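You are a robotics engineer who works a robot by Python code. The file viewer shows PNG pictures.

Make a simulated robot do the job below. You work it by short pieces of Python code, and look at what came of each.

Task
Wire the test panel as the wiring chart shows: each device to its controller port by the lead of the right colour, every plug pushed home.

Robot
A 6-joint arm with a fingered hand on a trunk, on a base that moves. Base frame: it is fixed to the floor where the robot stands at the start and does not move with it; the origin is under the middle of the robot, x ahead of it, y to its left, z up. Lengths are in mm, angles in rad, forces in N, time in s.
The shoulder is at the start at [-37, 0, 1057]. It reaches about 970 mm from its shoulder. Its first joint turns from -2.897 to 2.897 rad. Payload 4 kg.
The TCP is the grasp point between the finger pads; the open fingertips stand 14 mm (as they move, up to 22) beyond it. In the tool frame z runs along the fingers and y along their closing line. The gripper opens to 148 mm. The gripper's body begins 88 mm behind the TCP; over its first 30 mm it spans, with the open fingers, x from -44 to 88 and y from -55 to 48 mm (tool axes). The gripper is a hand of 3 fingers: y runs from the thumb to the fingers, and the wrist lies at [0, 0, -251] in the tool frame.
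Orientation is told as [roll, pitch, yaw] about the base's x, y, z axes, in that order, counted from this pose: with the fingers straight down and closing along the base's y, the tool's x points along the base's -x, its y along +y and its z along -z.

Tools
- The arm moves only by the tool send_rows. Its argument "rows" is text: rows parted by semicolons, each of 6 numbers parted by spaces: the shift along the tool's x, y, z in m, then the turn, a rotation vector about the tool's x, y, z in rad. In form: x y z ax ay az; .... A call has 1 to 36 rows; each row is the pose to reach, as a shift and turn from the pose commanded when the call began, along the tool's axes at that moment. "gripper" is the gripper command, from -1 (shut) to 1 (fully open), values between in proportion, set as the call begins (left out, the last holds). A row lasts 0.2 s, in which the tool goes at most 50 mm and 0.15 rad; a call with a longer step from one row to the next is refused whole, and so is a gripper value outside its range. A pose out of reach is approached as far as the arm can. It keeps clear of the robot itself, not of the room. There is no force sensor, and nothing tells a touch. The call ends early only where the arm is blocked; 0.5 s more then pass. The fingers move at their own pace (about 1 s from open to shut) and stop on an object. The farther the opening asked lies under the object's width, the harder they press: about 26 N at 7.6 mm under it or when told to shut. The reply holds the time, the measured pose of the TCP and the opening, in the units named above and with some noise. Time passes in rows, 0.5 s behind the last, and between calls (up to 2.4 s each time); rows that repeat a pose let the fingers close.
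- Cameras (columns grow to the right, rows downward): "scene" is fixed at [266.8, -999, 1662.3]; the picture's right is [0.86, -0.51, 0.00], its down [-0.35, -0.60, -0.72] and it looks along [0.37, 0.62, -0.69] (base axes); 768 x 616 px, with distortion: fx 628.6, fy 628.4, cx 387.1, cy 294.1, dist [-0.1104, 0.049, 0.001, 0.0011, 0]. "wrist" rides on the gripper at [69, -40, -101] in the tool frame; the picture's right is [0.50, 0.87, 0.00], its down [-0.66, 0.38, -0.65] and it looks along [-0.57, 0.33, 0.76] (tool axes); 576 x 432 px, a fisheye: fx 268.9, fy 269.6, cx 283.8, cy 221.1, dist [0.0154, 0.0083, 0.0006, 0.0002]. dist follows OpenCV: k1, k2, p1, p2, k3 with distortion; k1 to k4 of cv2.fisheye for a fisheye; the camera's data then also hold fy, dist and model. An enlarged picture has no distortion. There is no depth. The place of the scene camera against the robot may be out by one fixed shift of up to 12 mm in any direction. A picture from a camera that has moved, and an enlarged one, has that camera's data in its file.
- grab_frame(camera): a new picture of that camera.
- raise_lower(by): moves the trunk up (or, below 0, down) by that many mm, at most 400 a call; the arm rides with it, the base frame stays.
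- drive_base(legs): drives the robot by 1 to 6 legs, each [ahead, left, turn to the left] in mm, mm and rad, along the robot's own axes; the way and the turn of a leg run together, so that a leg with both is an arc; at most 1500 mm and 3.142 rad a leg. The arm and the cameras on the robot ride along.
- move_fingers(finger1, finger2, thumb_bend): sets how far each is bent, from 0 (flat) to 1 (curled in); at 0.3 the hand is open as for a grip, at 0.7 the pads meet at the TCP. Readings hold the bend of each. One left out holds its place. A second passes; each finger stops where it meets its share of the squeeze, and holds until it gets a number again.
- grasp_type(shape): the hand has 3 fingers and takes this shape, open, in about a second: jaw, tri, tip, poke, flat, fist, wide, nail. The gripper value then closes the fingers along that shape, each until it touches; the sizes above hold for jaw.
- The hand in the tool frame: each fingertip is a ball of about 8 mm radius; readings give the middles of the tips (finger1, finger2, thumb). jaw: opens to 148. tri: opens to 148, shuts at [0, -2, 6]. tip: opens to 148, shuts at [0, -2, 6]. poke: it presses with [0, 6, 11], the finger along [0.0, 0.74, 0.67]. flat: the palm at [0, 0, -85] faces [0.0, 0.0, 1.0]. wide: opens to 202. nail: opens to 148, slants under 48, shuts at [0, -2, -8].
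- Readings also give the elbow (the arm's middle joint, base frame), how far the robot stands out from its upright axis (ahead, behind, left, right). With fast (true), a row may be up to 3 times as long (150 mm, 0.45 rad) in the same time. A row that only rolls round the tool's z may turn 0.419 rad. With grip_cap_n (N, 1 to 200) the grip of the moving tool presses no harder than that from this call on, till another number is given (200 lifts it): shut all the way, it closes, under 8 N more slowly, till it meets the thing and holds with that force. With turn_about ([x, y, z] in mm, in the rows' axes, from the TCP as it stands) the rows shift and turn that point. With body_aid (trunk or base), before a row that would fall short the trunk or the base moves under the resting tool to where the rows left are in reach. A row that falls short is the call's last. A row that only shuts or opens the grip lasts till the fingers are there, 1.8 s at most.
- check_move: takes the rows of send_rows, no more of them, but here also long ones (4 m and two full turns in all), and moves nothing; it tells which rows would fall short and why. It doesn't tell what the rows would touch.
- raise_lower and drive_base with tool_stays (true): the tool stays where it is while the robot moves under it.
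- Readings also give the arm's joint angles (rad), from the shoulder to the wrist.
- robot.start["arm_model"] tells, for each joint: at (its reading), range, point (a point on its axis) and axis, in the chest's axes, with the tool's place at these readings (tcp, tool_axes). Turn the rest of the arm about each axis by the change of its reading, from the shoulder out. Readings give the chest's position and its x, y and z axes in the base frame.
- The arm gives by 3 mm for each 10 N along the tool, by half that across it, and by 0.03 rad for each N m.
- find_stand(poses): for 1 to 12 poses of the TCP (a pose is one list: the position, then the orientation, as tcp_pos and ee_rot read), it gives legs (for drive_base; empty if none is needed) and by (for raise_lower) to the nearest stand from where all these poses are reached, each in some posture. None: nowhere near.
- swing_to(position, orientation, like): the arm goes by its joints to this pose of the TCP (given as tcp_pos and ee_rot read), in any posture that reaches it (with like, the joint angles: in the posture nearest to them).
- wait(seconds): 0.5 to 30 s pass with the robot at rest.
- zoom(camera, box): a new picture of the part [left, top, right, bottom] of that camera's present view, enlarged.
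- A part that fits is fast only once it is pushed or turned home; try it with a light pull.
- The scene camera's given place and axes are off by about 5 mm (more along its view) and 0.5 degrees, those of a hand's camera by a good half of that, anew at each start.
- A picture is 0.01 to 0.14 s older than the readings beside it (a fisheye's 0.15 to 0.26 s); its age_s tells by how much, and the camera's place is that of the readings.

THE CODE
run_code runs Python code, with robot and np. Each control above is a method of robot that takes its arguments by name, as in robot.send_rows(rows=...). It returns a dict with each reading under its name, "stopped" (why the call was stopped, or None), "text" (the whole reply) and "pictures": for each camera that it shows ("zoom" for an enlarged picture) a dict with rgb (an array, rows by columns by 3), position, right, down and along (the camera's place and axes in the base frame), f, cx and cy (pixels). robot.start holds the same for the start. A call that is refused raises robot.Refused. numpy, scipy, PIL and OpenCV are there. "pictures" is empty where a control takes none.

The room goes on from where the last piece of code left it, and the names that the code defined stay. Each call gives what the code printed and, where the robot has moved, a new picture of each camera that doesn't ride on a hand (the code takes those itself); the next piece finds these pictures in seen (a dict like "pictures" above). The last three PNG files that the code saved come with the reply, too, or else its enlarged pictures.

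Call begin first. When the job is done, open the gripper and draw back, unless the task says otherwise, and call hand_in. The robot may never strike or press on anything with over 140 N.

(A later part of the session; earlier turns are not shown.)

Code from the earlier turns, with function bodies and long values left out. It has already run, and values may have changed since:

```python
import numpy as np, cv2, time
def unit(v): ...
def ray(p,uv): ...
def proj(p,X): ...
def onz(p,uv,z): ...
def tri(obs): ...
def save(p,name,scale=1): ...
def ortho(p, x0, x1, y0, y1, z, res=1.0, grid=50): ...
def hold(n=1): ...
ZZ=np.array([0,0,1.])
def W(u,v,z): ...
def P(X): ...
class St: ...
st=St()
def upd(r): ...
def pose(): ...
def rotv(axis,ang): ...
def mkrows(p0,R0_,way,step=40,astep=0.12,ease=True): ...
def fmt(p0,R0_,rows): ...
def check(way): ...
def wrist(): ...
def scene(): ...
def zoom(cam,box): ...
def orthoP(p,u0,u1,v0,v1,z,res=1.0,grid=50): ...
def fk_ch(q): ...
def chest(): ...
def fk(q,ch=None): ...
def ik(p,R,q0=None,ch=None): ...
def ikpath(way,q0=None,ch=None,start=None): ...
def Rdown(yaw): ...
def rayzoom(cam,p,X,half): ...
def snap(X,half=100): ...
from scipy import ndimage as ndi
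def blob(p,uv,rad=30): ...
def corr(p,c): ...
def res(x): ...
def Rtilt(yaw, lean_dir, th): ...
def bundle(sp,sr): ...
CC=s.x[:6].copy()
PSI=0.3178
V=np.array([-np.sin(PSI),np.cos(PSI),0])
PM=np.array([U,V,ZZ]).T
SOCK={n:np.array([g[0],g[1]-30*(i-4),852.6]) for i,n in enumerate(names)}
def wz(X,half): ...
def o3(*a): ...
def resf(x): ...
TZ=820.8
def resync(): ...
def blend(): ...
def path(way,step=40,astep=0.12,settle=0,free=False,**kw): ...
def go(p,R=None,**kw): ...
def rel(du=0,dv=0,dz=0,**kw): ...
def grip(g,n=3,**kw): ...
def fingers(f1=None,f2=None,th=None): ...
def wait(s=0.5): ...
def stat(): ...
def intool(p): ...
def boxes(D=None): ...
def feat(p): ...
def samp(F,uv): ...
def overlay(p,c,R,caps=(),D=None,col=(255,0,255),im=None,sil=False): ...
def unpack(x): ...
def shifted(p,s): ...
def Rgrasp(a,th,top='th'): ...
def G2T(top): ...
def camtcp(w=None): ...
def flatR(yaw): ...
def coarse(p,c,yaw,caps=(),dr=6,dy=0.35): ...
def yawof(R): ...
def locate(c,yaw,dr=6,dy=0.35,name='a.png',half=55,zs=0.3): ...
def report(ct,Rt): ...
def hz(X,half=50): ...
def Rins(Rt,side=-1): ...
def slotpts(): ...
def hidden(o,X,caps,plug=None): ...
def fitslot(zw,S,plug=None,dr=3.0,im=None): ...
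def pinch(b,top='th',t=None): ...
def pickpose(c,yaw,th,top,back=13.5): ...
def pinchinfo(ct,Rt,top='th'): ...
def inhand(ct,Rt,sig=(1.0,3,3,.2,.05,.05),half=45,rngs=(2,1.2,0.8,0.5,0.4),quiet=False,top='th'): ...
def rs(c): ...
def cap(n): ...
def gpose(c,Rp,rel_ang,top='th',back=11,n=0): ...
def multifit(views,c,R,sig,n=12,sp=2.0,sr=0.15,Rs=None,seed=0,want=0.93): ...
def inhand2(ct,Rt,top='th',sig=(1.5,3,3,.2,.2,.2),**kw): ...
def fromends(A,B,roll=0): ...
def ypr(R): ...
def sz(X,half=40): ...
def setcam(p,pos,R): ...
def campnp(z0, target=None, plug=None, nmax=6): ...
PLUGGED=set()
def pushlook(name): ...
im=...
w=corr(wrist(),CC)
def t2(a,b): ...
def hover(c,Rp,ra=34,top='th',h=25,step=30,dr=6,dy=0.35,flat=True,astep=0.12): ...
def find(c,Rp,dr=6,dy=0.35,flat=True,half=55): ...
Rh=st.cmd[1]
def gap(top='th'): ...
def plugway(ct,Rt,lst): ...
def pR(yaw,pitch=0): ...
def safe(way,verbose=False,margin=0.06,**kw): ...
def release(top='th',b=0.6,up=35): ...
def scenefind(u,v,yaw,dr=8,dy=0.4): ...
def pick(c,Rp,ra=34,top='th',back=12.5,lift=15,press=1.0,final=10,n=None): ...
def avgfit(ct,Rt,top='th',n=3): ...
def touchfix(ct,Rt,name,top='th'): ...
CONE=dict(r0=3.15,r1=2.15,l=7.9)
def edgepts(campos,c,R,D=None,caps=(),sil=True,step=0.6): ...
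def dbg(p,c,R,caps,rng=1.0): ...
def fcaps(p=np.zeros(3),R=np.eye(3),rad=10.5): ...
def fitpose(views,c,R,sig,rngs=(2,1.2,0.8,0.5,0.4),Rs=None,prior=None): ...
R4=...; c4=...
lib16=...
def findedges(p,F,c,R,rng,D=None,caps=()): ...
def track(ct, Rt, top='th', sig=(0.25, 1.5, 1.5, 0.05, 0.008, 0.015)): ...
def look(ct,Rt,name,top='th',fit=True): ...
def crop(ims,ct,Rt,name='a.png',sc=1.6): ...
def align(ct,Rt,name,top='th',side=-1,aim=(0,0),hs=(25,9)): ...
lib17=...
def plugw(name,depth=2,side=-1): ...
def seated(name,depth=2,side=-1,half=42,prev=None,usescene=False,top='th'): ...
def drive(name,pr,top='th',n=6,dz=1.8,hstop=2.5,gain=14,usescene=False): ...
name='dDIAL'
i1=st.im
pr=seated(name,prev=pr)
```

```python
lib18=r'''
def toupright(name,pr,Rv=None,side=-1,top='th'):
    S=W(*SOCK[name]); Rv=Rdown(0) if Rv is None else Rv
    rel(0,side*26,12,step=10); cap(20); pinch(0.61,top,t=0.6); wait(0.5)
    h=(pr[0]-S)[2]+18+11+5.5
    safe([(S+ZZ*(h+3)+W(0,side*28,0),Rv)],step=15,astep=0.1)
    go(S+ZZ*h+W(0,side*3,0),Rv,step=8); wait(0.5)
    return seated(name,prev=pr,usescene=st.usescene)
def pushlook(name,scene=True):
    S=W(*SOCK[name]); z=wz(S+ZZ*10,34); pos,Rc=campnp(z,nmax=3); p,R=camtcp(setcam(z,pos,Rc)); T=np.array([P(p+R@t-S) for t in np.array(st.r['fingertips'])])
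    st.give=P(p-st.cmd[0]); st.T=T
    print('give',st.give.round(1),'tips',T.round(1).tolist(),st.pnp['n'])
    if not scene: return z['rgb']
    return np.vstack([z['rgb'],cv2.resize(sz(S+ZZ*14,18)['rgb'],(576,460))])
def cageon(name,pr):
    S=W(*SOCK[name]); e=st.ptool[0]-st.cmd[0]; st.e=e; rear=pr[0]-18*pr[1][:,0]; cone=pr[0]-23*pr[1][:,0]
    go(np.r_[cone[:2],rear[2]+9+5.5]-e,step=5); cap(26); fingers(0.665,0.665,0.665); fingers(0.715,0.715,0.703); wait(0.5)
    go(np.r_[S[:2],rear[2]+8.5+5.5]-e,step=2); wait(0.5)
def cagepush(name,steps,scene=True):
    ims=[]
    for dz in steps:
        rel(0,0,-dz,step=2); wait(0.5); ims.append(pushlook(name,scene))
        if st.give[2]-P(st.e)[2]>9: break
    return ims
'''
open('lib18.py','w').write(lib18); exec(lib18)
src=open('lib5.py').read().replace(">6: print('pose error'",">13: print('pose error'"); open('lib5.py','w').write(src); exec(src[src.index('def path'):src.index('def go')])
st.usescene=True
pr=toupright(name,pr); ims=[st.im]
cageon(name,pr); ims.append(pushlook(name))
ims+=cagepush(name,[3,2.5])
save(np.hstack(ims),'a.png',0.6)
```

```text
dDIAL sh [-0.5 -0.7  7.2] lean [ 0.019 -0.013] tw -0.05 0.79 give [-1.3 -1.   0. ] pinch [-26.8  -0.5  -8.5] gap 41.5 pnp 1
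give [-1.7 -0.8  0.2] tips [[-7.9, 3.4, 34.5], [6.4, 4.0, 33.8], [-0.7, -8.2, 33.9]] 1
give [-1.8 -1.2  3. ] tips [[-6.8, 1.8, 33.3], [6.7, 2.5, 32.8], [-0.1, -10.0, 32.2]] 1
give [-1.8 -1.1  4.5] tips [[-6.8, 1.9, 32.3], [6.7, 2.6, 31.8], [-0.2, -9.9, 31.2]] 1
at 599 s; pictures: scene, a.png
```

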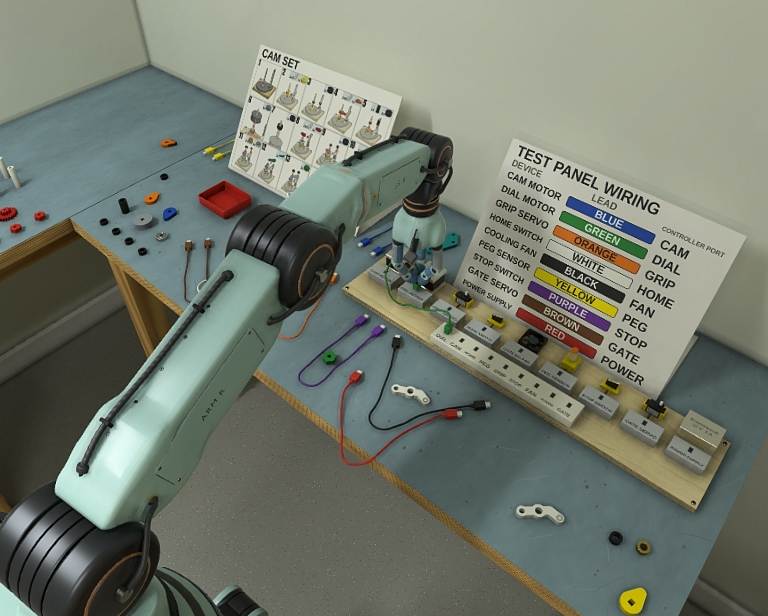

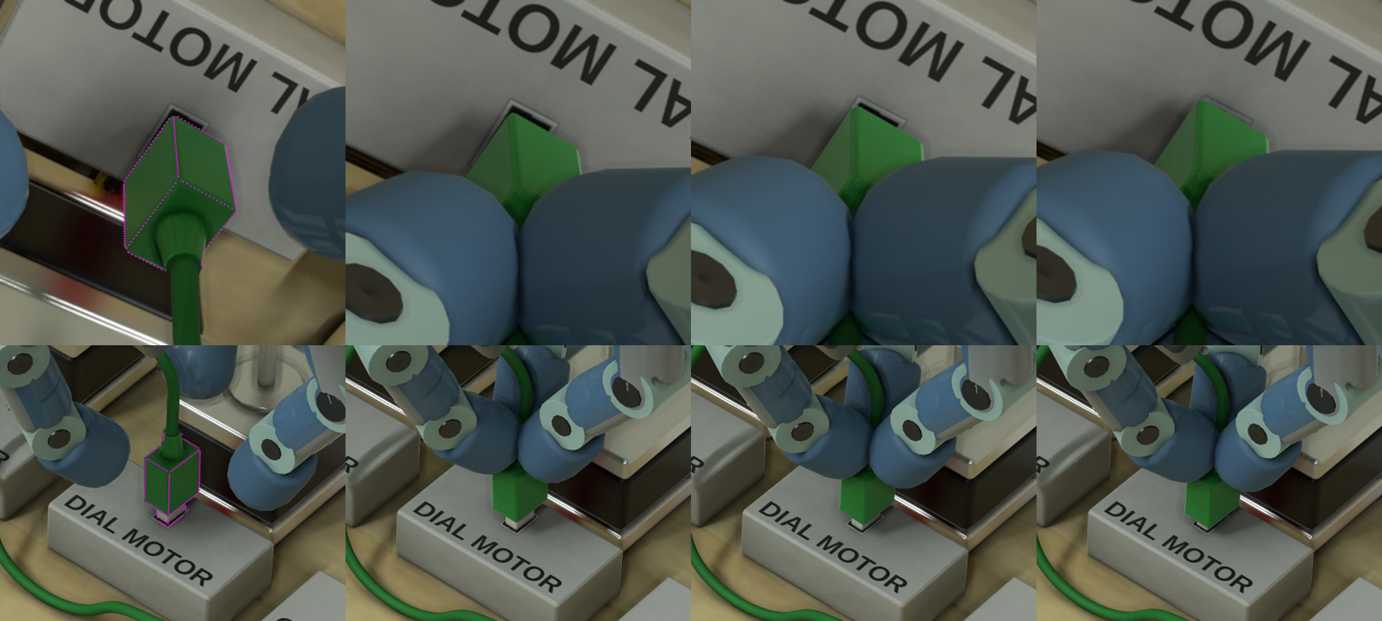

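```python
ims=cagepush(name,[2.5,2.5,2.5,2.5,2.5,2])
def uncage(name,pr,side=-1):
    g=st.give[2]-P(st.e)[2]; rel(0,0,g+1.5,step=4); fingers(0.62,0.62,0.6); wait(0.5)
    return seated(name,8,side,usescene=st.usescene)
pr=uncage(name,pr); save(np.hstack(ims[-3:]+[st.im]),'a.png',0.6)
```

```text
give [-1.4 -0.7  3.4] tips [[-6.5, 5.4, 29.7], [7.0, 5.1, 29.8], [0.1, -6.6, 28.7]] 1
give [-1.2 -0.5  4.4] tips [[-6.3, 5.6, 28.2], [7.2, 5.4, 28.4], [0.4, -6.4, 27.2]] 1
give [-1.7  0.2  7.6] tips [[-8.2, 3.0, 27.8], [6.4, 2.7, 28.1], [-0.5, -9.1, 26.6]] 1
give [-1.6 -2.2  8. ] tips [[-7.5, 3.8, 26.0], [6.4, 3.2, 26.7], [-0.1, -8.5, 26.3]] 1
give [-1.8  0.7 10.8] tips [[-7.9, 3.8, 24.4], [8.3, 4.6, 25.5], [-0.2, -8.9, 23.6]] 1
dDIAL sh [ 0.1 -0.3  0.2] lean [0.011 0.006] tw -0.0 0.97 give [-1.3 -0.8 -0.1] pinch [-27.6   1.  -11.6] gap 38.6 pnp 1
at 609 s; pictures: scene, a.png
```

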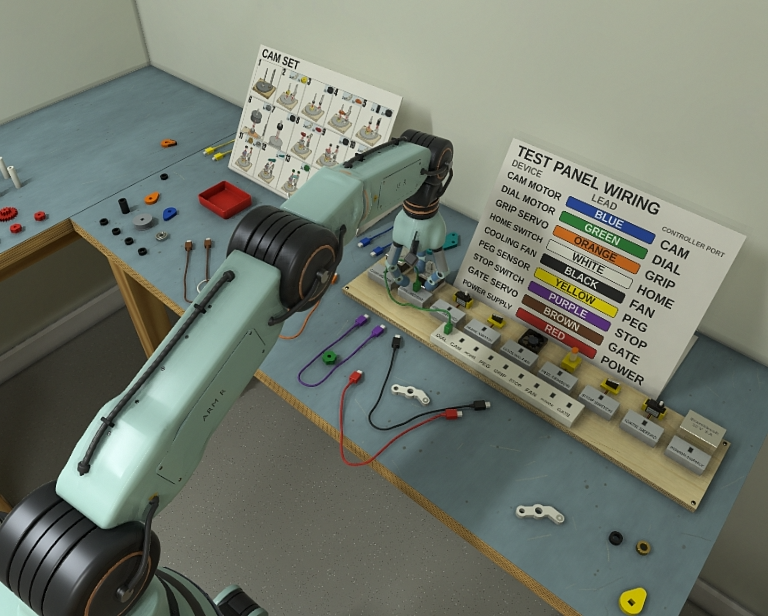

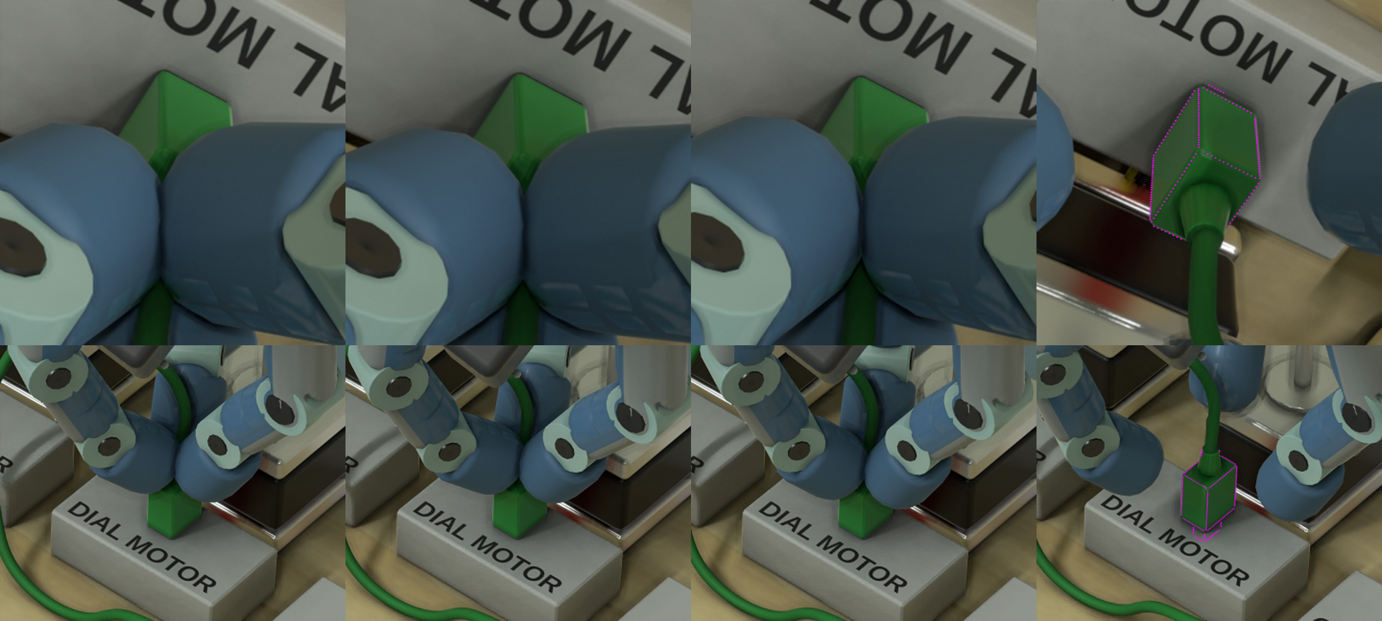

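```python
def withdraw(side=-1,up=110):
    rel(0,side*12,10,step=8); rel(0,side*22,25,step=12); rel(-10,0,up-35,step=25,free=True)
withdraw(up=130)
go(W(600,-430,1030),Rdown(-0.5),free=True); fingers(0.35,0.35,0.35); wait(0.5)
z=wz(W(650,-430,850),135); save(z,'a.png',1.4)
save(sz(W(630,-470,860),75),'b.png')
```

```text
pose error [  1.292 -45.29   -6.2  ] t: 613.2
tcp_pos: [719.7, -263.6, 1023.8]
ee_rot: [0.003, -0.003, -0.016]
width: 28.3
shape: fingers
bend: [0.62, 0.62, 0.6]
fingertips: [[18.4, 11.4, 5.8], [-20.2, 10.6, 5.2], [-0.1, -26.9, 6.2]]
joi
at 615 s; pictures: scene, a.png, b.png
```

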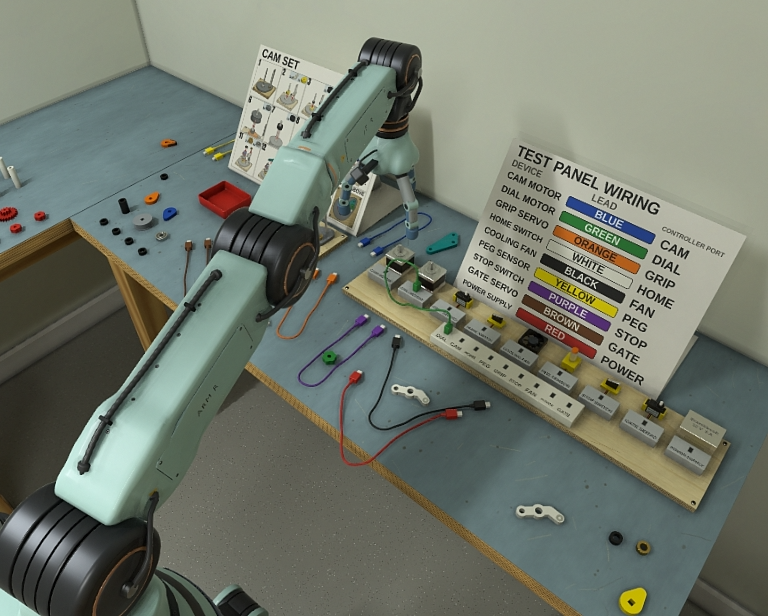

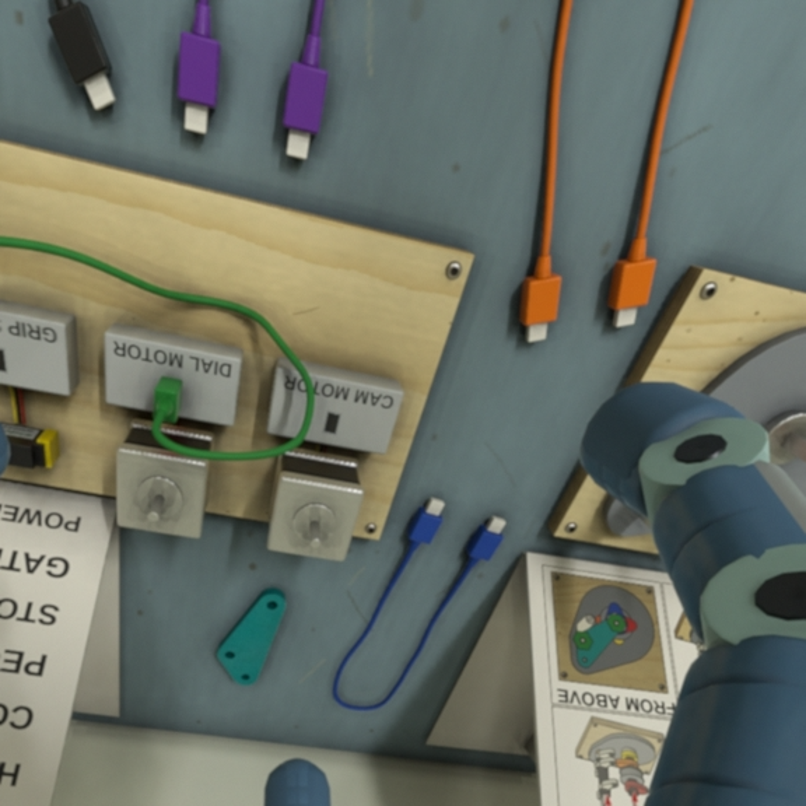

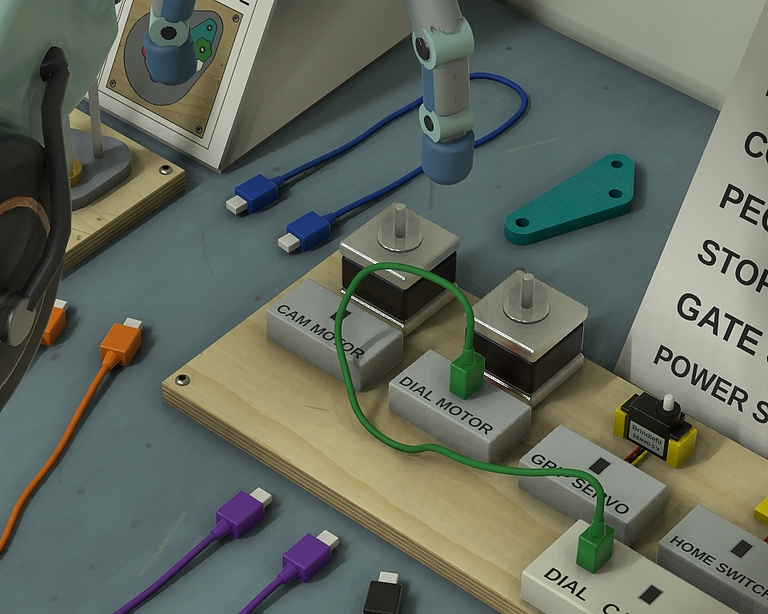

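```python
src=open('lib5.py').read().replace("if r.get('stopped'):","if r.get('stopped') or np.linalg.norm(pose()[0]-rows[j-1][0])>16:").replace("print(r['text']); resync()","print(r['text'][-700:]); resync()")
open('lib5.py','w').write(src); exec(src[src.index('def path'):src.index('def go')])
resync(); go(W(480,-560,1030),Rdown(0),free=True)
lib19=r'''
def base():
    x,y,h=st.r['robot x, y, heading']; b=P([x,y,0]); return b[0],b[1],h-PSI
def driveto(u,v,**kw):
    x,y,h=st.r['robot x, y, heading']; d=W(u,v,0)-[x,y,0]
    a=d[0]*np.cos(h)+d[1]*np.sin(h); l=-d[0]*np.sin(h)+d[1]*np.cos(h)
    r=upd(robot.drive_base(legs=[[float(a),float(l),float(np.clip(PSI-h,-0.05,0.05))]],**kw)); wait(0.5); resync(); print('base',np.round(base(),2),'tcp',P(st.cmd[0]).round(0),r['stands out'])
def withdraw(side=-1,up=110):
    rel(0,side*12,10,step=8); rel(0,side*22,25,step=12); rel(-15,0,up-35,step=25,free=True)
'''
open('lib19.py','w').write(lib19); exec(lib19)
driveto(30,-470)
go(W(560,-560,980),Rdown(0),free=True); wait(0.5)
z=wz(W(600,-520,880),120); pos,Rc=campnp(z); print(st.pnp); z=setcam(z,pos,Rc); save(z,'a.png',1.3); zs=sz(W(600,-500,870),45); save(zs,'b.png')
```

```text
base [  31.82 -465.24    0.  ] tcp [ 539. -381. 1031.] [590.0, 307.0, 356.0, 260.0]
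{'n': 0, 'rms': None, 'd': [0.0, 0.0, 0.0], 'tgt': False}
at 621 s; pictures: scene, a.png, b.png
```

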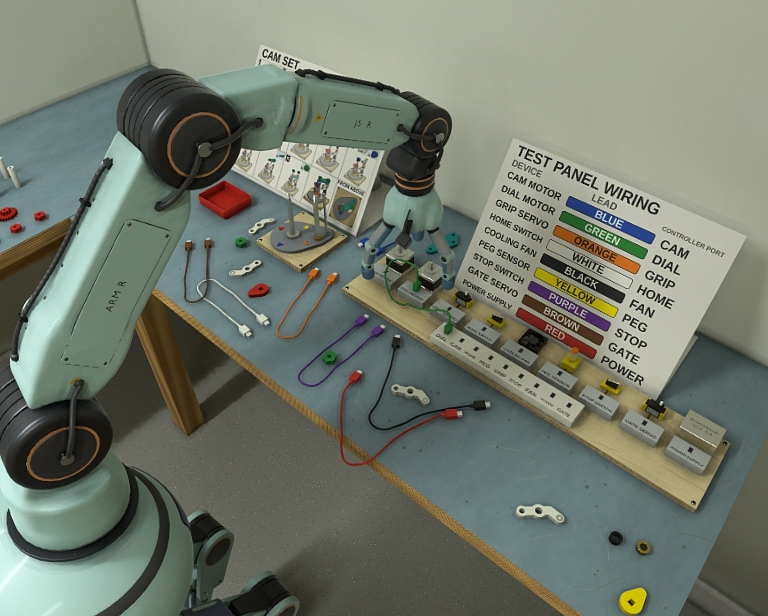

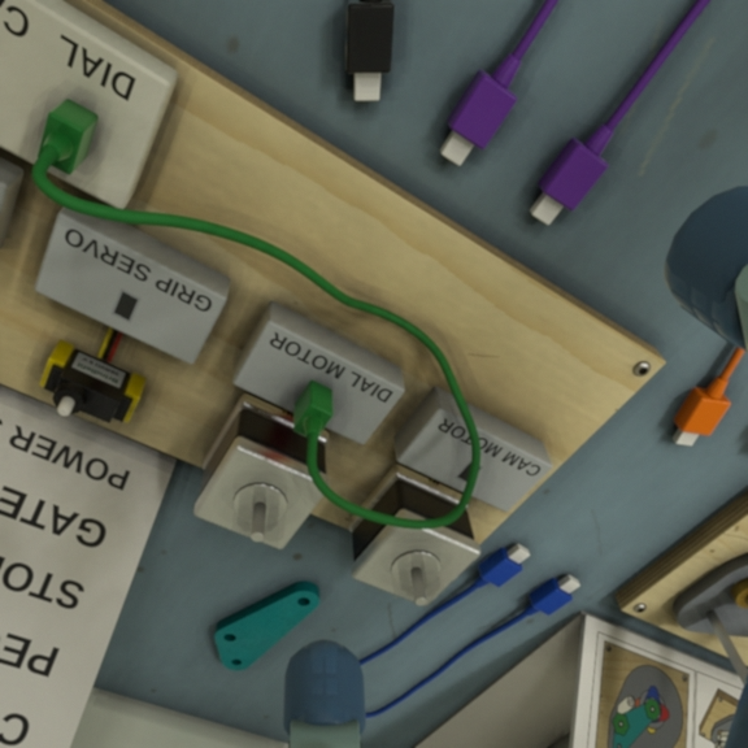

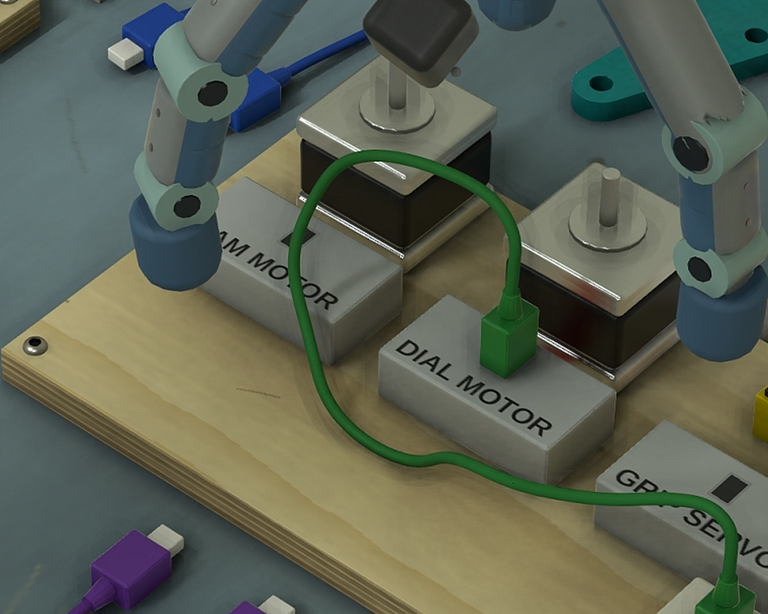

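```python
print(P(onz(z,np.array([126,305])/1.3,852.6))-SOCK['dGRIP'])
def tricurve(pa,ptsa,pb,ptsb):
    # match points of a polyline in picture a to a polyline in picture b
    B=np.array(ptsb,float); t=np.linspace(0,len(B)-1,200); Bi=np.c_[np.interp(t,np.arange(len(B)),B[:,0]),np.interp(t,np.arange(len(B)),B[:,1])]
    for a in ptsa:
        rs=[tri([(pa,a),(pb,b)]) for b in Bi]; r=np.array([x[1][0] for x in rs]); idx=[i for i in range(1,199) if r[i]<=r[i-1] and r[i]<r[i+1] and r[i]<1.5]
        print([P(rs[i][0]).round(0).tolist() for i in idx])
tricurve(z,np.array([(330,495),(400,522),(465,505),(474,440),(440,355),(350,300),(200,228),(60,200)])/1.3,zs,[(513,290),(510,220),(470,185),(380,155),(335,168),(303,220),(297,290),(320,390),(370,445),(420,460),(450,456),(530,492),(620,500),(700,500),(730,530)])
```

```text
[-0.003  1.176  0.   ]
[[663.0, -494.0, 849.0], [633.0, -513.0, 890.0], [1304.0, -101.0, -16.0]]
[[629.0, -484.0, 892.0], [2218.0, 835.0, -1272.0]]
[[601.0, -481.0, 909.0]]
[[539.0, -542.0, 987.0], [595.0, -474.0, 875.0]]
[[517.0, -571.0, 1017.0], [586.0, -490.0, 841.0]]
[[514.0, -583.0, 1023.0], [582.0, -534.0, 848.0]]
[[515.0, -597.0, 1024.0], [572.0, -591.0, 879.0]]
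[[581.0, -627.0, 887.0]]
at 621 s; pictures: none, as the robot has not moved
```

```python
cap(20); fingers(0.69,0.69,0.69)
safe([(W(632,-452,960),Rdown(0))]); go(W(632,-452,895),step=12)
path([(W(600,-485,892),Rdown(0)),(W(560,-515,885),Rdown(0)),(W(535,-535,878),Rdown(0))],step=8)
rel(10,12,0,step=8); rel(0,5,75,step=15); go(W(520,-430,990))
save(sz(W(590,-520,870),55),'b.png')
```

```text
at 633 s; pictures: scene, b.png
```

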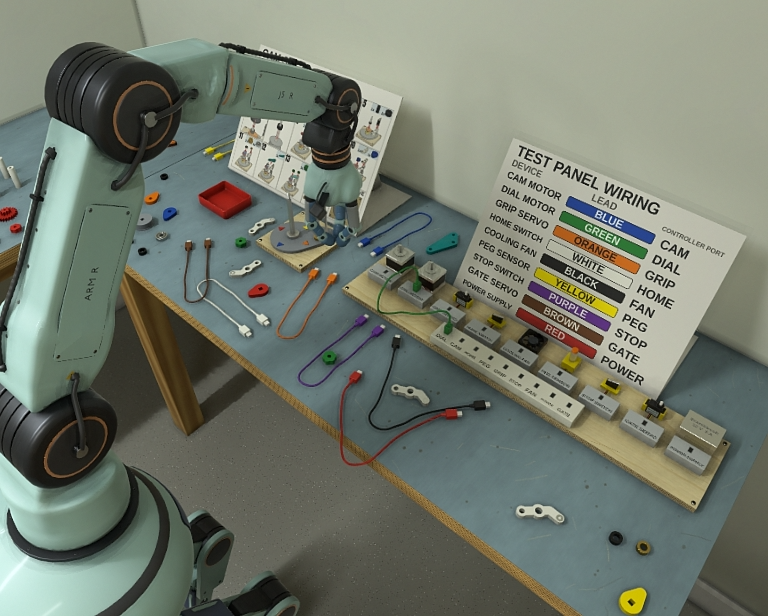

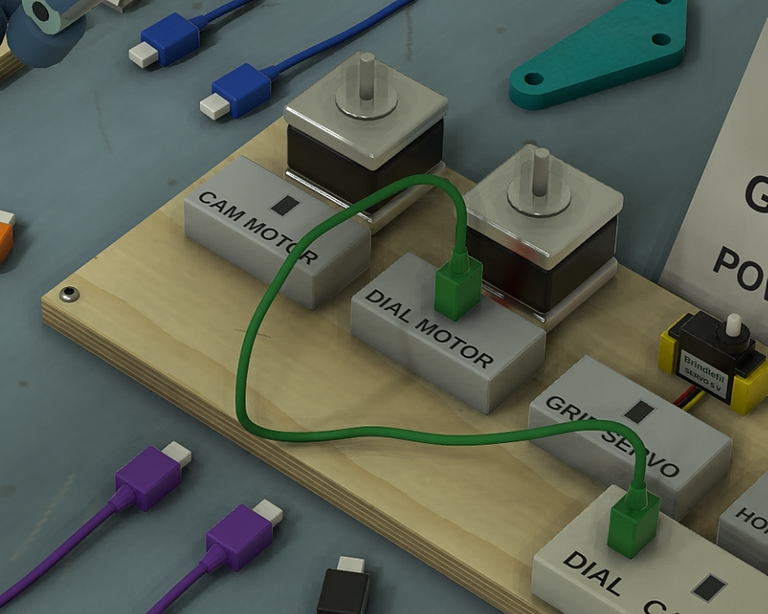

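```python
pinch(0.55); pinch(None,t=1.0); pinch(0.58)
c,Rp=scenefind(672,-376,np.pi-0.05)
yb=yawof(Rp); yb=yb-2*np.pi if yb>0 else yb
p,R=gpose(c,flatR(yb),85,'th',10,3)
safe([(W(600,-400,1000),R),(p+ZZ*150,R),(p+ZZ*70,R)],step=25); stat()
save(wrist(),'b.png',1.3)
```

```text
scene plug [ 670.4 -377.8  826. ] [ 3.012  0.014 -0.002] {'n': 154, 'good': 0.96}
[[-0.09  0.33  0.    1.54 -0.02  1.11 -1.29  0.  ]
 [-0.09  0.36  0.    1.48 -0.03  1.14 -1.09  0.  ]
 [-0.1   0.39  0.    1.43 -0.03  1.18 -0.89  0.  ]
 [-0.1   0.42  0.    1.37 -0.03  1.21 -0.7   0.  ]
 [-0.11  0.45  0.    1.31 -0.03  1.25 -0.51  0.  ]
 [-0.11  0.49  0.    1.25 -0.02  1.29 -0.32  0.  ]
 [-0.11  0.52  0.    1.19 -0.02  1.33 -0.13  0.  ]
 [-0.11  0.56  0.    1.12 -0.01  1.37  0.05  0.  ]
 [-0.11  0.59  0.    1.05  0.    1.41  0.24  0.  ]
 [-0.12  0.75  0.    0.78  0.    1.52  0.25  0.  ]
 [-0.13  1.04  0.    0.21 -0.    1.79  0.26  0.01]
 [-0.13  1.    0.    0.42 -0.    1.63  0.26  0.  ]
 [-0.13  0.99  0.    0.55 -0.    1.51  0.26  0.  ]] [-0.13  0.99  0.    0.55 -0.    1.51  0.26  0.  ]
Traceback (most recent call last):
  File "code93", line 6, in <module>
    safe([(W(600,-400,1000),R),(p+ZZ*150,R),(p+ZZ*70,R)],step=25); stat()
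    ~~~~^^^^^^^^^^^^^^^^^^^^^^^^^^^^^^^^^^^^^^^^^^^^^^^^^^^^^^^^^
RuntimeError: path not safe
at 637 s; pictures: scene, 1497_zoom.png
```

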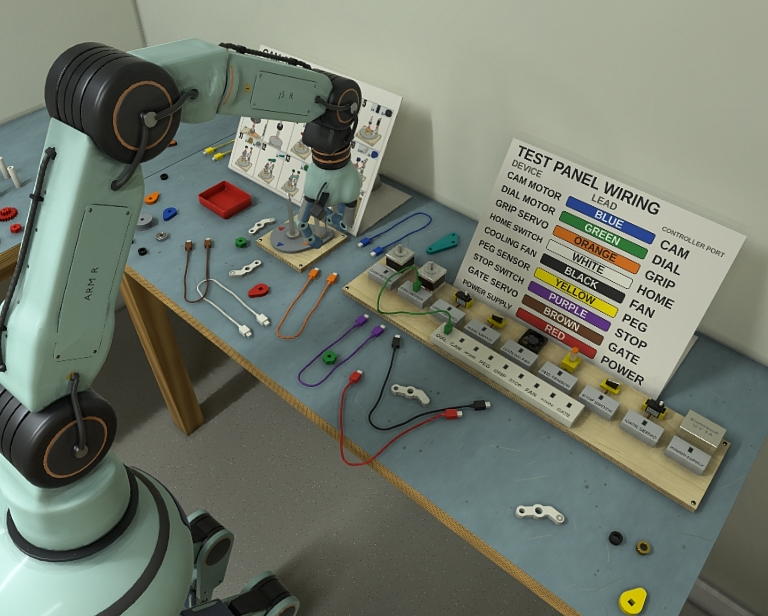

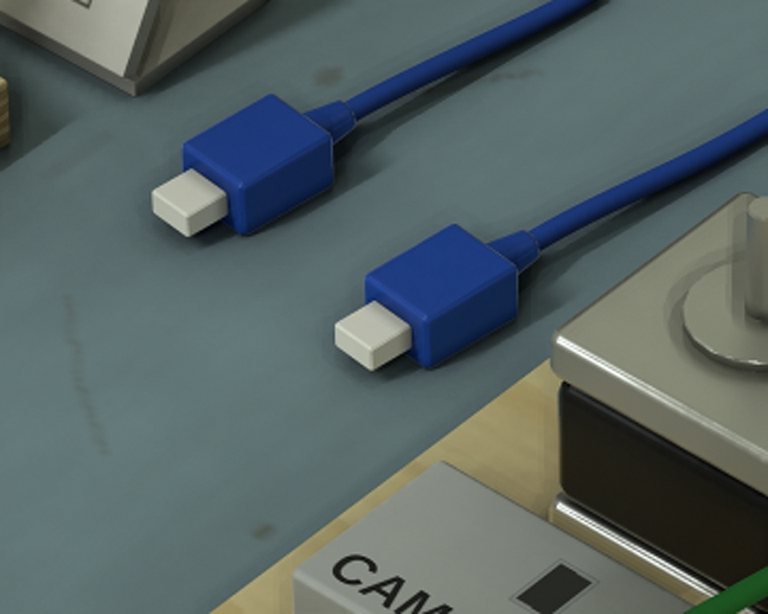

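```python
safe([(W(380,-470,1010),Rdown(-3.2))],step=30,astep=0.14); wait(0.5)
w=corr(wrist(),CC); im=w['rgb'].copy()
for zz,col in [(820,(255,0,0)),(700,(0,255,0))]:
    for uu in [150,200,250,312]:
        for vv in np.arange(-700,-200,15):
            a=proj(w,W(uu,vv,zz)); cv2.circle(im,(int(a[0]),int(a[1])),1,col,-1)
save(im,'a.png',1.5); print(P(w['position']))
```

```text
[[-0.07  0.28  0.    1.62 -0.01  1.07 -1.68  0.  ]
 [-0.07  0.25  0.    1.65 -0.01  1.06 -1.88  0.  ]
 [-0.07  0.23  0.    1.69 -0.01  1.05 -2.08  0.  ]
 [-0.06  0.21  0.    1.72 -0.01  1.04 -2.27  0.  ]
 [-0.06  0.19  0.    1.75 -0.01  1.03 -2.47  0.  ]
 [-0.05  0.16  0.    1.78 -0.01  1.02 -2.67  0.  ]
 [-0.05  0.14  0.    1.81 -0.01  1.01 -2.87  0.  ]
 [-0.04  0.12  0.    1.84 -0.01  1.01 -3.06  0.  ]
 [-0.04  0.09  0.    1.87 -0.01  1.   -3.26  0.  ]
 [-0.03  0.07  0.    1.9  -0.01  1.   -3.46  0.  ]
 [-0.03  0.05  0.    1.92 -0.01  0.99 -3.66  0.  ]
 [-0.02  0.03  0.    1.95 -0.    0.99 -3.86  0.  ]
 [-0.01  0.    0.    1.98 -0.    0.98 -4.06  0.  ]
 [-0.01 -0.02  0.    2.   -0.    0.98 -4.26  0.  ]
 [-0.   -0.04  0.    2.03 -0.    0.98 -4.46  0.  ]
 [ 0.01 -0.06  0.    2.06  0.    0.97 -4.66  0.  ]] [ 0.01 -0.06  0.    2.06  0.    0.97 -4.66  0.  ]
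Traceback (most recent call last):
  File "code94", line 2, in <module>
    safe([(W(380,-470,1010),Rdown(-3.2))],step=30,astep=0.14); wait(0.5)
    ~~~~^^^^^^^^^^^^^^^^^^^^^^^^^^^^^^^^^^^^^^^^^^^^^^^^^^^^^
RuntimeError: path not safe
at 637 s; pictures: none, as the robot has not moved
```

```python
safe([(W(450,-450,1000),Rdown(-1.6)),(W(380,-470,1010),Rdown(-3.2))],step=30,astep=0.14); wait(0.5)
w=corr(wrist(),CC); im=w['rgb'].copy()
for zz,col in [(820,(255,0,0))]:
    for uu in [100,150,200,250,312]:
        for vv in np.arange(-700,-200,15):
            a=proj(w,W(uu,vv,zz)); cv2.circle(im,(int(a[0]),int(a[1])),1,col,-1)
save(im,'a.png',1.5); print(P(w['position']))
```

```text
[ 450.866 -432.518 1111.066]
at 643 s; pictures: scene, a.png
```

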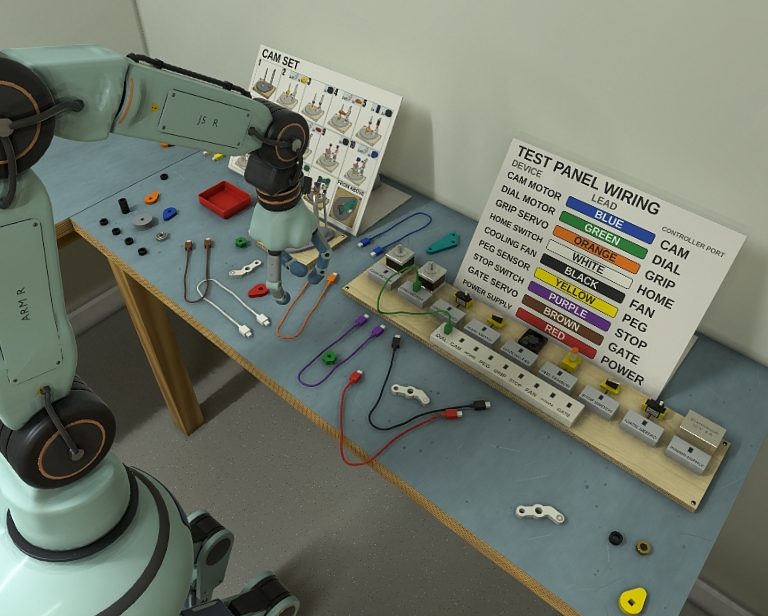

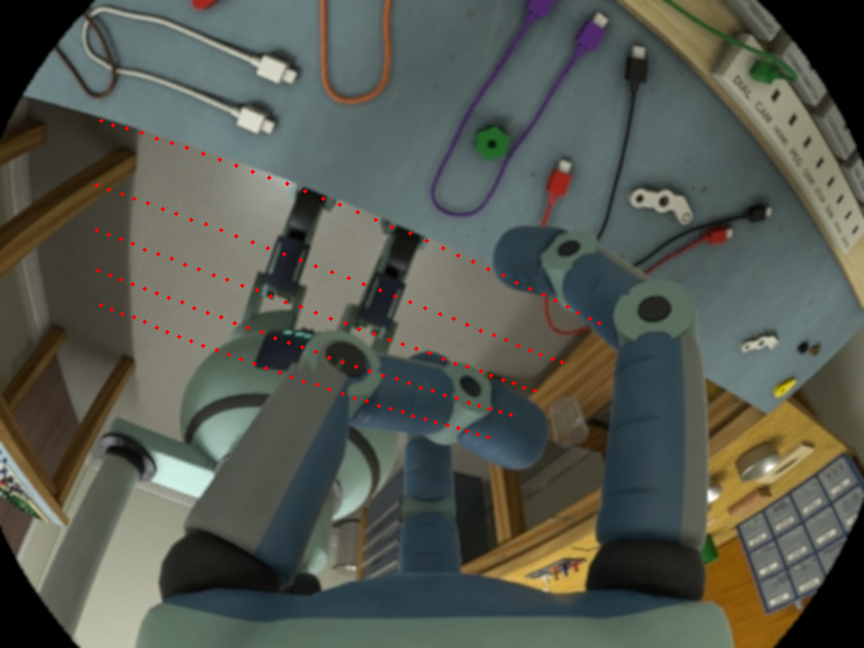

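```python
driveto(108,-440)
safe([(W(600,-400,1000),R),(p+ZZ*150,R),(p+ZZ*70,R)],step=25,free=True); stat()
save(wrist(),'b.png',1.3)
```

```text
base [ 104.72 -444.27    0.  ] tcp [ 456. -445. 1010.] [447.0, 306.0, 356.0, 260.0]
t 649.9 cmd [ 672.8 -377.9  905.8] err [0.6 0.2 0. ] q [-0.11  0.66  0.    1.21  0.    1.18  0.23] w 38.4 bend [0.57, 0.57, 1.0] tips [[28.0, 16.5, 6.2], [-28.5, 16.1, 5.8], [0.0, 29.0, -38.3]]
at 650 s; pictures: scene, b.png
```

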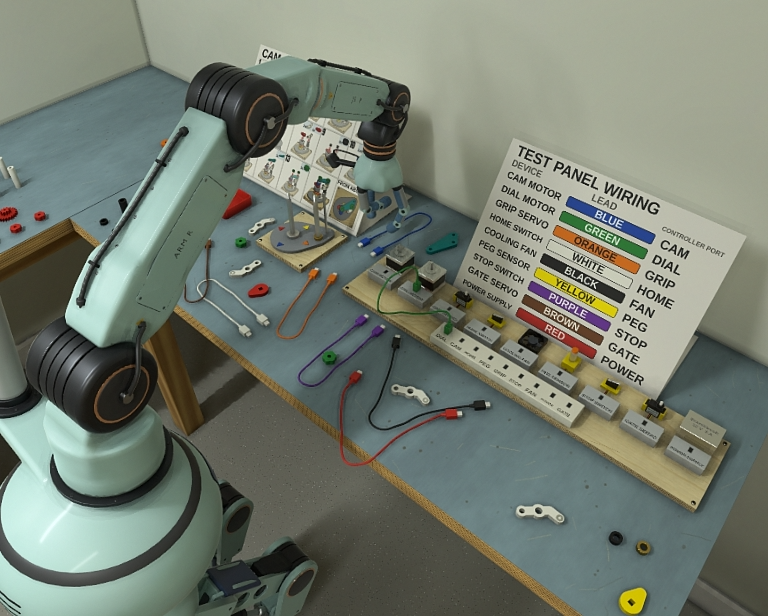

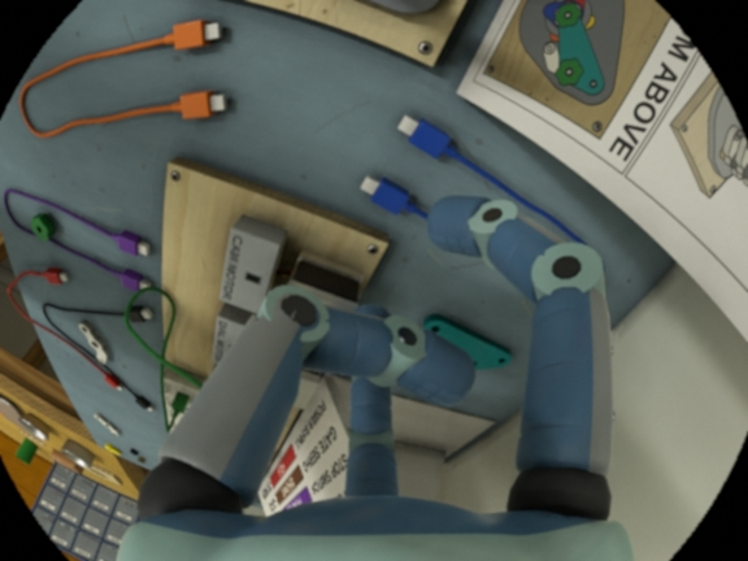

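```python
pinch(0.6)
c,Rp=hover(c,flatR(yb),ra=85,h=28,step=12,dr=4,dy=0.2); i1=st.im
yb=yawof(Rp); yb=yb-2*np.pi if yb>0 else yb
assert st.info['good']>0.8
ct,Rt=pick(c,flatR(yb),ra=85,back=10,press=0.5); save(np.hstack([i1,st.im]),'a.png',0.7)
Rh=st.cmd[1]
safe([(W(690,-378,960),Rh),(W(680,-380,1060),Rh)],step=20); save(sz(W(700,-370,920),70),'b.png')
```

```text
plug [ 669.7 -380.9  825.9] [ 3.038  0.011 -0.013] {'n': 134, 'good': 1.0} low 1.7 e [-1.1 -0.9  1. ]
6 25.5; 13.4
Traceback (most recent call last):
  File "code97", line 6, in <module>
    ct,Rt=pick(c,flatR(yb),ra=85,back=10,press=0.5); save(np.hstack([i1,st.im]),'a.png',0.7)
          ~~~~^^^^^^^^^^^^^^^^^^^^^^^^^^^^^^^^^^^^^
RuntimeError: lost
at 664 s; pictures: scene, a.png
```

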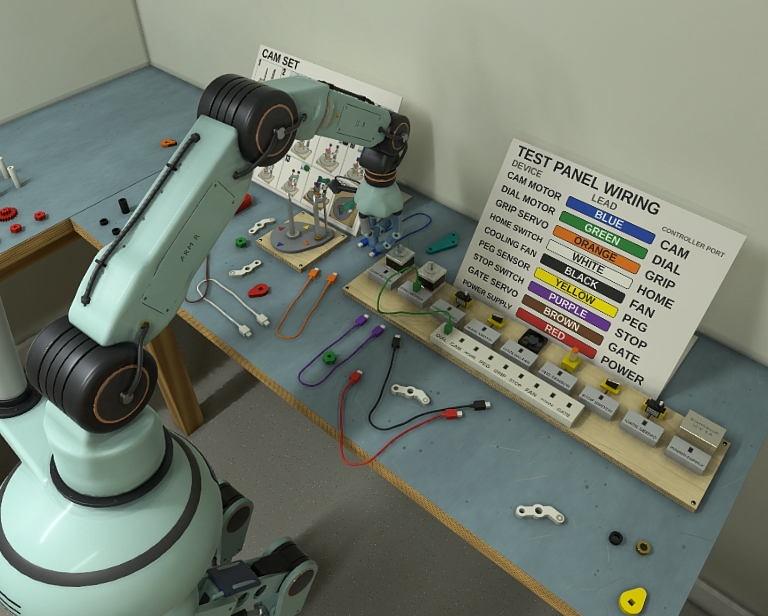

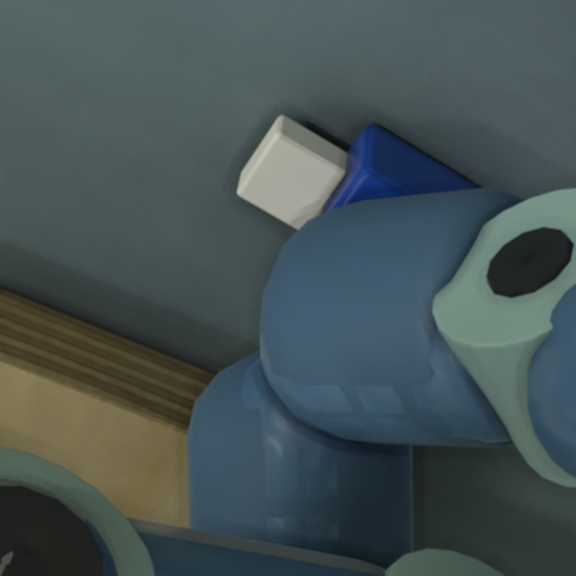

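```python
cap(20); pinch(0.6); rel(dz=12); wait(0.5)
c,Rp=find(c,flatR(yb),dr=5,dy=0.25); i1=st.im
yb=yawof(Rp); yb=yb-2*np.pi if yb>0 else yb
def pick(c,Rp,ra=34,top='th',back=12.5,lift=15,press=1.8,final=10,n=None):
    e=st.e*0.6; e[2]=0
    h=(c-back*Rp[:,0])[2]-TZ; nn=max(0,(8-h)/Rp[2,2]) if n is None else n
    p,R=gpose(c,Rp,ra,top,back,nn); p=p-e; onT=h+nn*Rp[2,2]<8.5
    cap(20); go(p+ZZ*16,R,step=15); pinch(0.622,top)
    zs=[]
    for dz in ((9,6,3) if onT else (6,0.5)):
        go(p+ZZ*dz,R,step=6); zs.append((camtcp()[0][2]+pose()[0][2])/2-st.cmd[0][2])
    ez=np.mean(zs); p=p-ZZ*ez*0.8; pinch(0.648,top)
    go(p-ZZ*(press if onT else 0),R,step=6); print('ez',np.round(zs,1),'at table',round((camtcp()[0][2]+pose()[0][2])/2-st.cmd[0][2],1),end=' ')
    for k in (6,8,10,13):
        cap(k); pinch(0.75,top); wait(0.5); print(k,round(gap(top),1),end='; ')
        if gap(top)<28.6: break
    ct=R.T@(c-p-e)+G2T(top)@np.array([0,-3,-1]); Rt=R.T@Rp
    rel(dz=lift,step=5); cap(final); pinch(0.75,top); wait(0.5); print(round(gap(top),1))
    if gap(top)<20: st.im=hz(ct)[0]['rgb']; save(st.im,'a.png'); raise RuntimeError('lost')
    return inhand2(ct,Rt,top)
import inspect
ct,Rt=pick(c,flatR(yb),ra=80,back=10); save(np.hstack([i1,st.im]),'a.png',0.7)
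```

```text
plug [ 668.3 -376.4  826. ] [ 3.018 -0.003 -0.019] {'n': 118, 'good': 1.0} low 1.0 e [-0.9  0.7  0.7]
ez [-0.2  0.9  2.9] at table 3.5 6 27.2; 12.3
Traceback (most recent call last):
  File "code98", line 23, in <module>
    ct,Rt=pick(c,flatR(yb),ra=80,back=10); save(np.hstack([i1,st.im]),'a.png',0.7)
          ~~~~^^^^^^^^^^^^^^^^^^^^^^^^^^^
  File "code98", line 20, in pick
    if gap(top)<20: st.im=hz(ct)[0]['rgb']; save(st.im,'a.png'); raise RuntimeError('lost')
                                                                 ^^^^^^^^^^^^^^^^^^^^^^^^^^
RuntimeError: lost
at 678 s; pictures: scene, a.png
```

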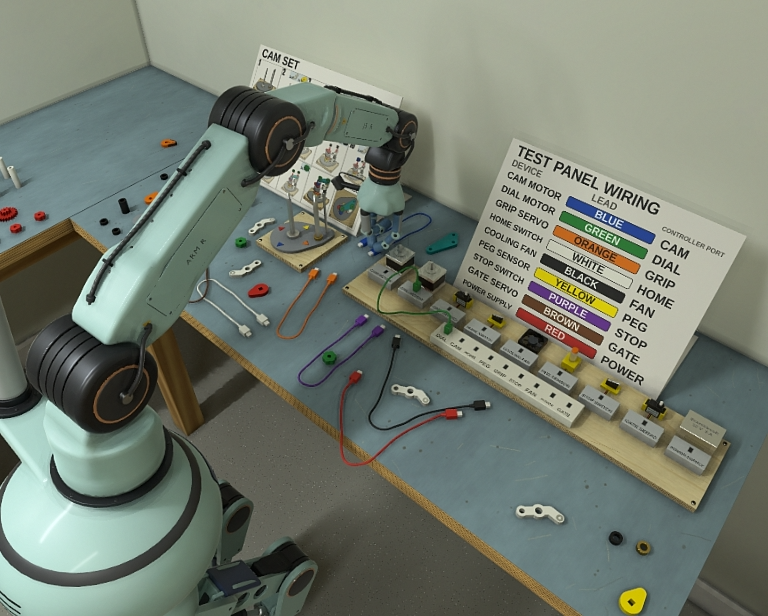

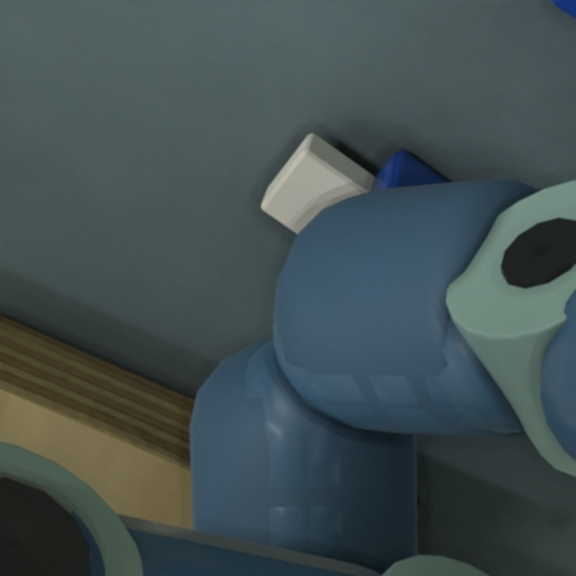

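```python
lib20=r'''
def pick(c,Rp,ra=34,top='th',back=12.5,lift=15,press=1.6,final=10,n=None,op=0.622,shift=None):
    e=st.e*0.6; e[2]=0
    h=(c-back*Rp[:,0])[2]-TZ; nn=max(0,(8-h)/Rp[2,2]) if n is None else n
    p,R=gpose(c,Rp,ra,top,back,nn); p=p-e; onT=h+nn*Rp[2,2]<8.5
    if shift is not None: p=p+shift
    cap(20); go(p+ZZ*16,R,step=15); pinch(op,top)
    zs=[]
    for dz in ((13,9,6) if onT else (9,5)):
        go(p+ZZ*dz,R,step=6); zs.append((camtcp()[0][2]+pose()[0][2])/2-st.cmd[0][2])
    ez=np.mean(zs); p=p-ZZ*ez*0.7; go(p+ZZ*(2.5 if onT else 0.5),R,step=4); pinch(0.648,top)
    go(p-ZZ*(press if onT else 0),R,step=6); print('ez',np.round(zs,1),'at table',round((camtcp()[0][2]+pose()[0][2])/2-st.cmd[0][2],1),end=' ')
    for k in (6,8,10,13):
        cap(k); pinch(0.75,top); wait(0.5); print(k,round(gap(top),1),end='; ')
        if gap(top)<28.6: break
    ct=R.T@(c-p-e+(0 if shift is None else shift))+G2T(top)@np.array([0,-3,-1]); Rt=R.T@Rp
    rel(dz=lift,step=5); cap(final); pinch(0.75,top); wait(0.5); print(round(gap(top),1))
    if gap(top)<20: st.im=hz(ct)[0]['rgb']; save(st.im,'a.png'); raise RuntimeError('lost')
    return inhand2(ct,Rt,top)
def negyaw(Rp):
    y=yawof(Rp); return y-2*np.pi if y>0.3 else y
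'''
open('lib20.py','w').write(lib20); exec(lib20)
cap(20); pinch(0.6); rel(dz=12); wait(0.5)
c,Rp=find(c,flatR(yb),dr=5,dy=0.25); i1=st.im; yb=negyaw(Rp)
ct,Rt=pick(c,flatR(yb),ra=85,back=9,op=0.638,shift=V*3.5); save(np.hstack([i1,st.im]),'a.png',0.7)
```

```text
plug [ 667.8 -375.3  826. ] [ 2.95   0.004 -0.033] {'n': 119, 'good': 1.0} low 1.4 e [-1.6 -1.1  0.3]
ez [ 0.3  0.3 -0. ] at table 1.5 6 30.5; 8 26.9; 27.5
sh [-3.29 -2.89  7.35] ang 89.6 ax_x -0.06 n_x -0.094 {'n': 107, 'good': 0.86} tips in plug frame [[-8.1, -13.4, 1.8], [-7.9, 14.1, 3.0]]
at 695 s; pictures: scene, a.png
```

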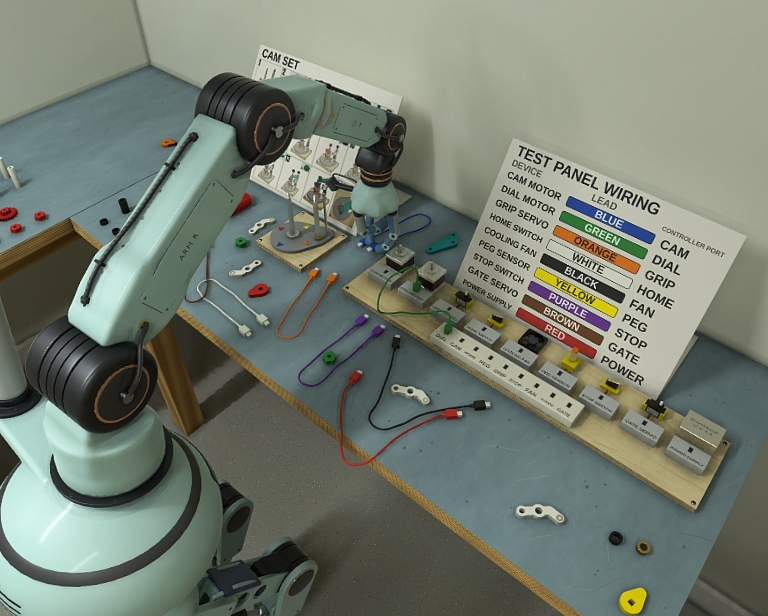

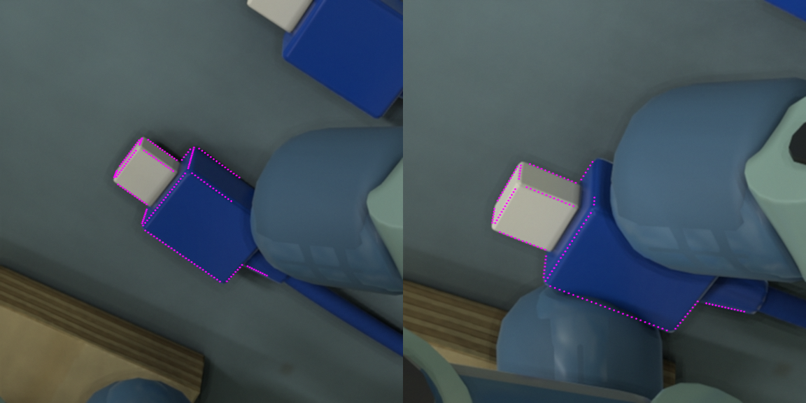

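```python
Rh=st.cmd[1]
safe([(W(680,-376,900),Rh),(W(680,-382,1000),Rh),(W(660,-385,1080),Rh)],step=20); i1=sz(W(700,-370,950),100)['rgb']
safe([(W(630,-385,1170),Rh)],step=20); wait(1); stat(); save(np.hstack([i1,sz(W(680,-370,980),110)['rgb']]),'b.png',0.8)
```

```text
t 702.5 cmd [ 630. -385. 1170.] err [-0.1 -1.   0.5] q [-0.11  0.43  0.    0.85  0.01  1.77  0.3 ] w 35.4 bend [0.7, 0.65, 1.0] tips [[10.3, 4.4, 4.2], [-17.1, 5.9, 5.6], [-0.2, 27.9, -39.9]]
at 703 s; pictures: scene, b.png
```

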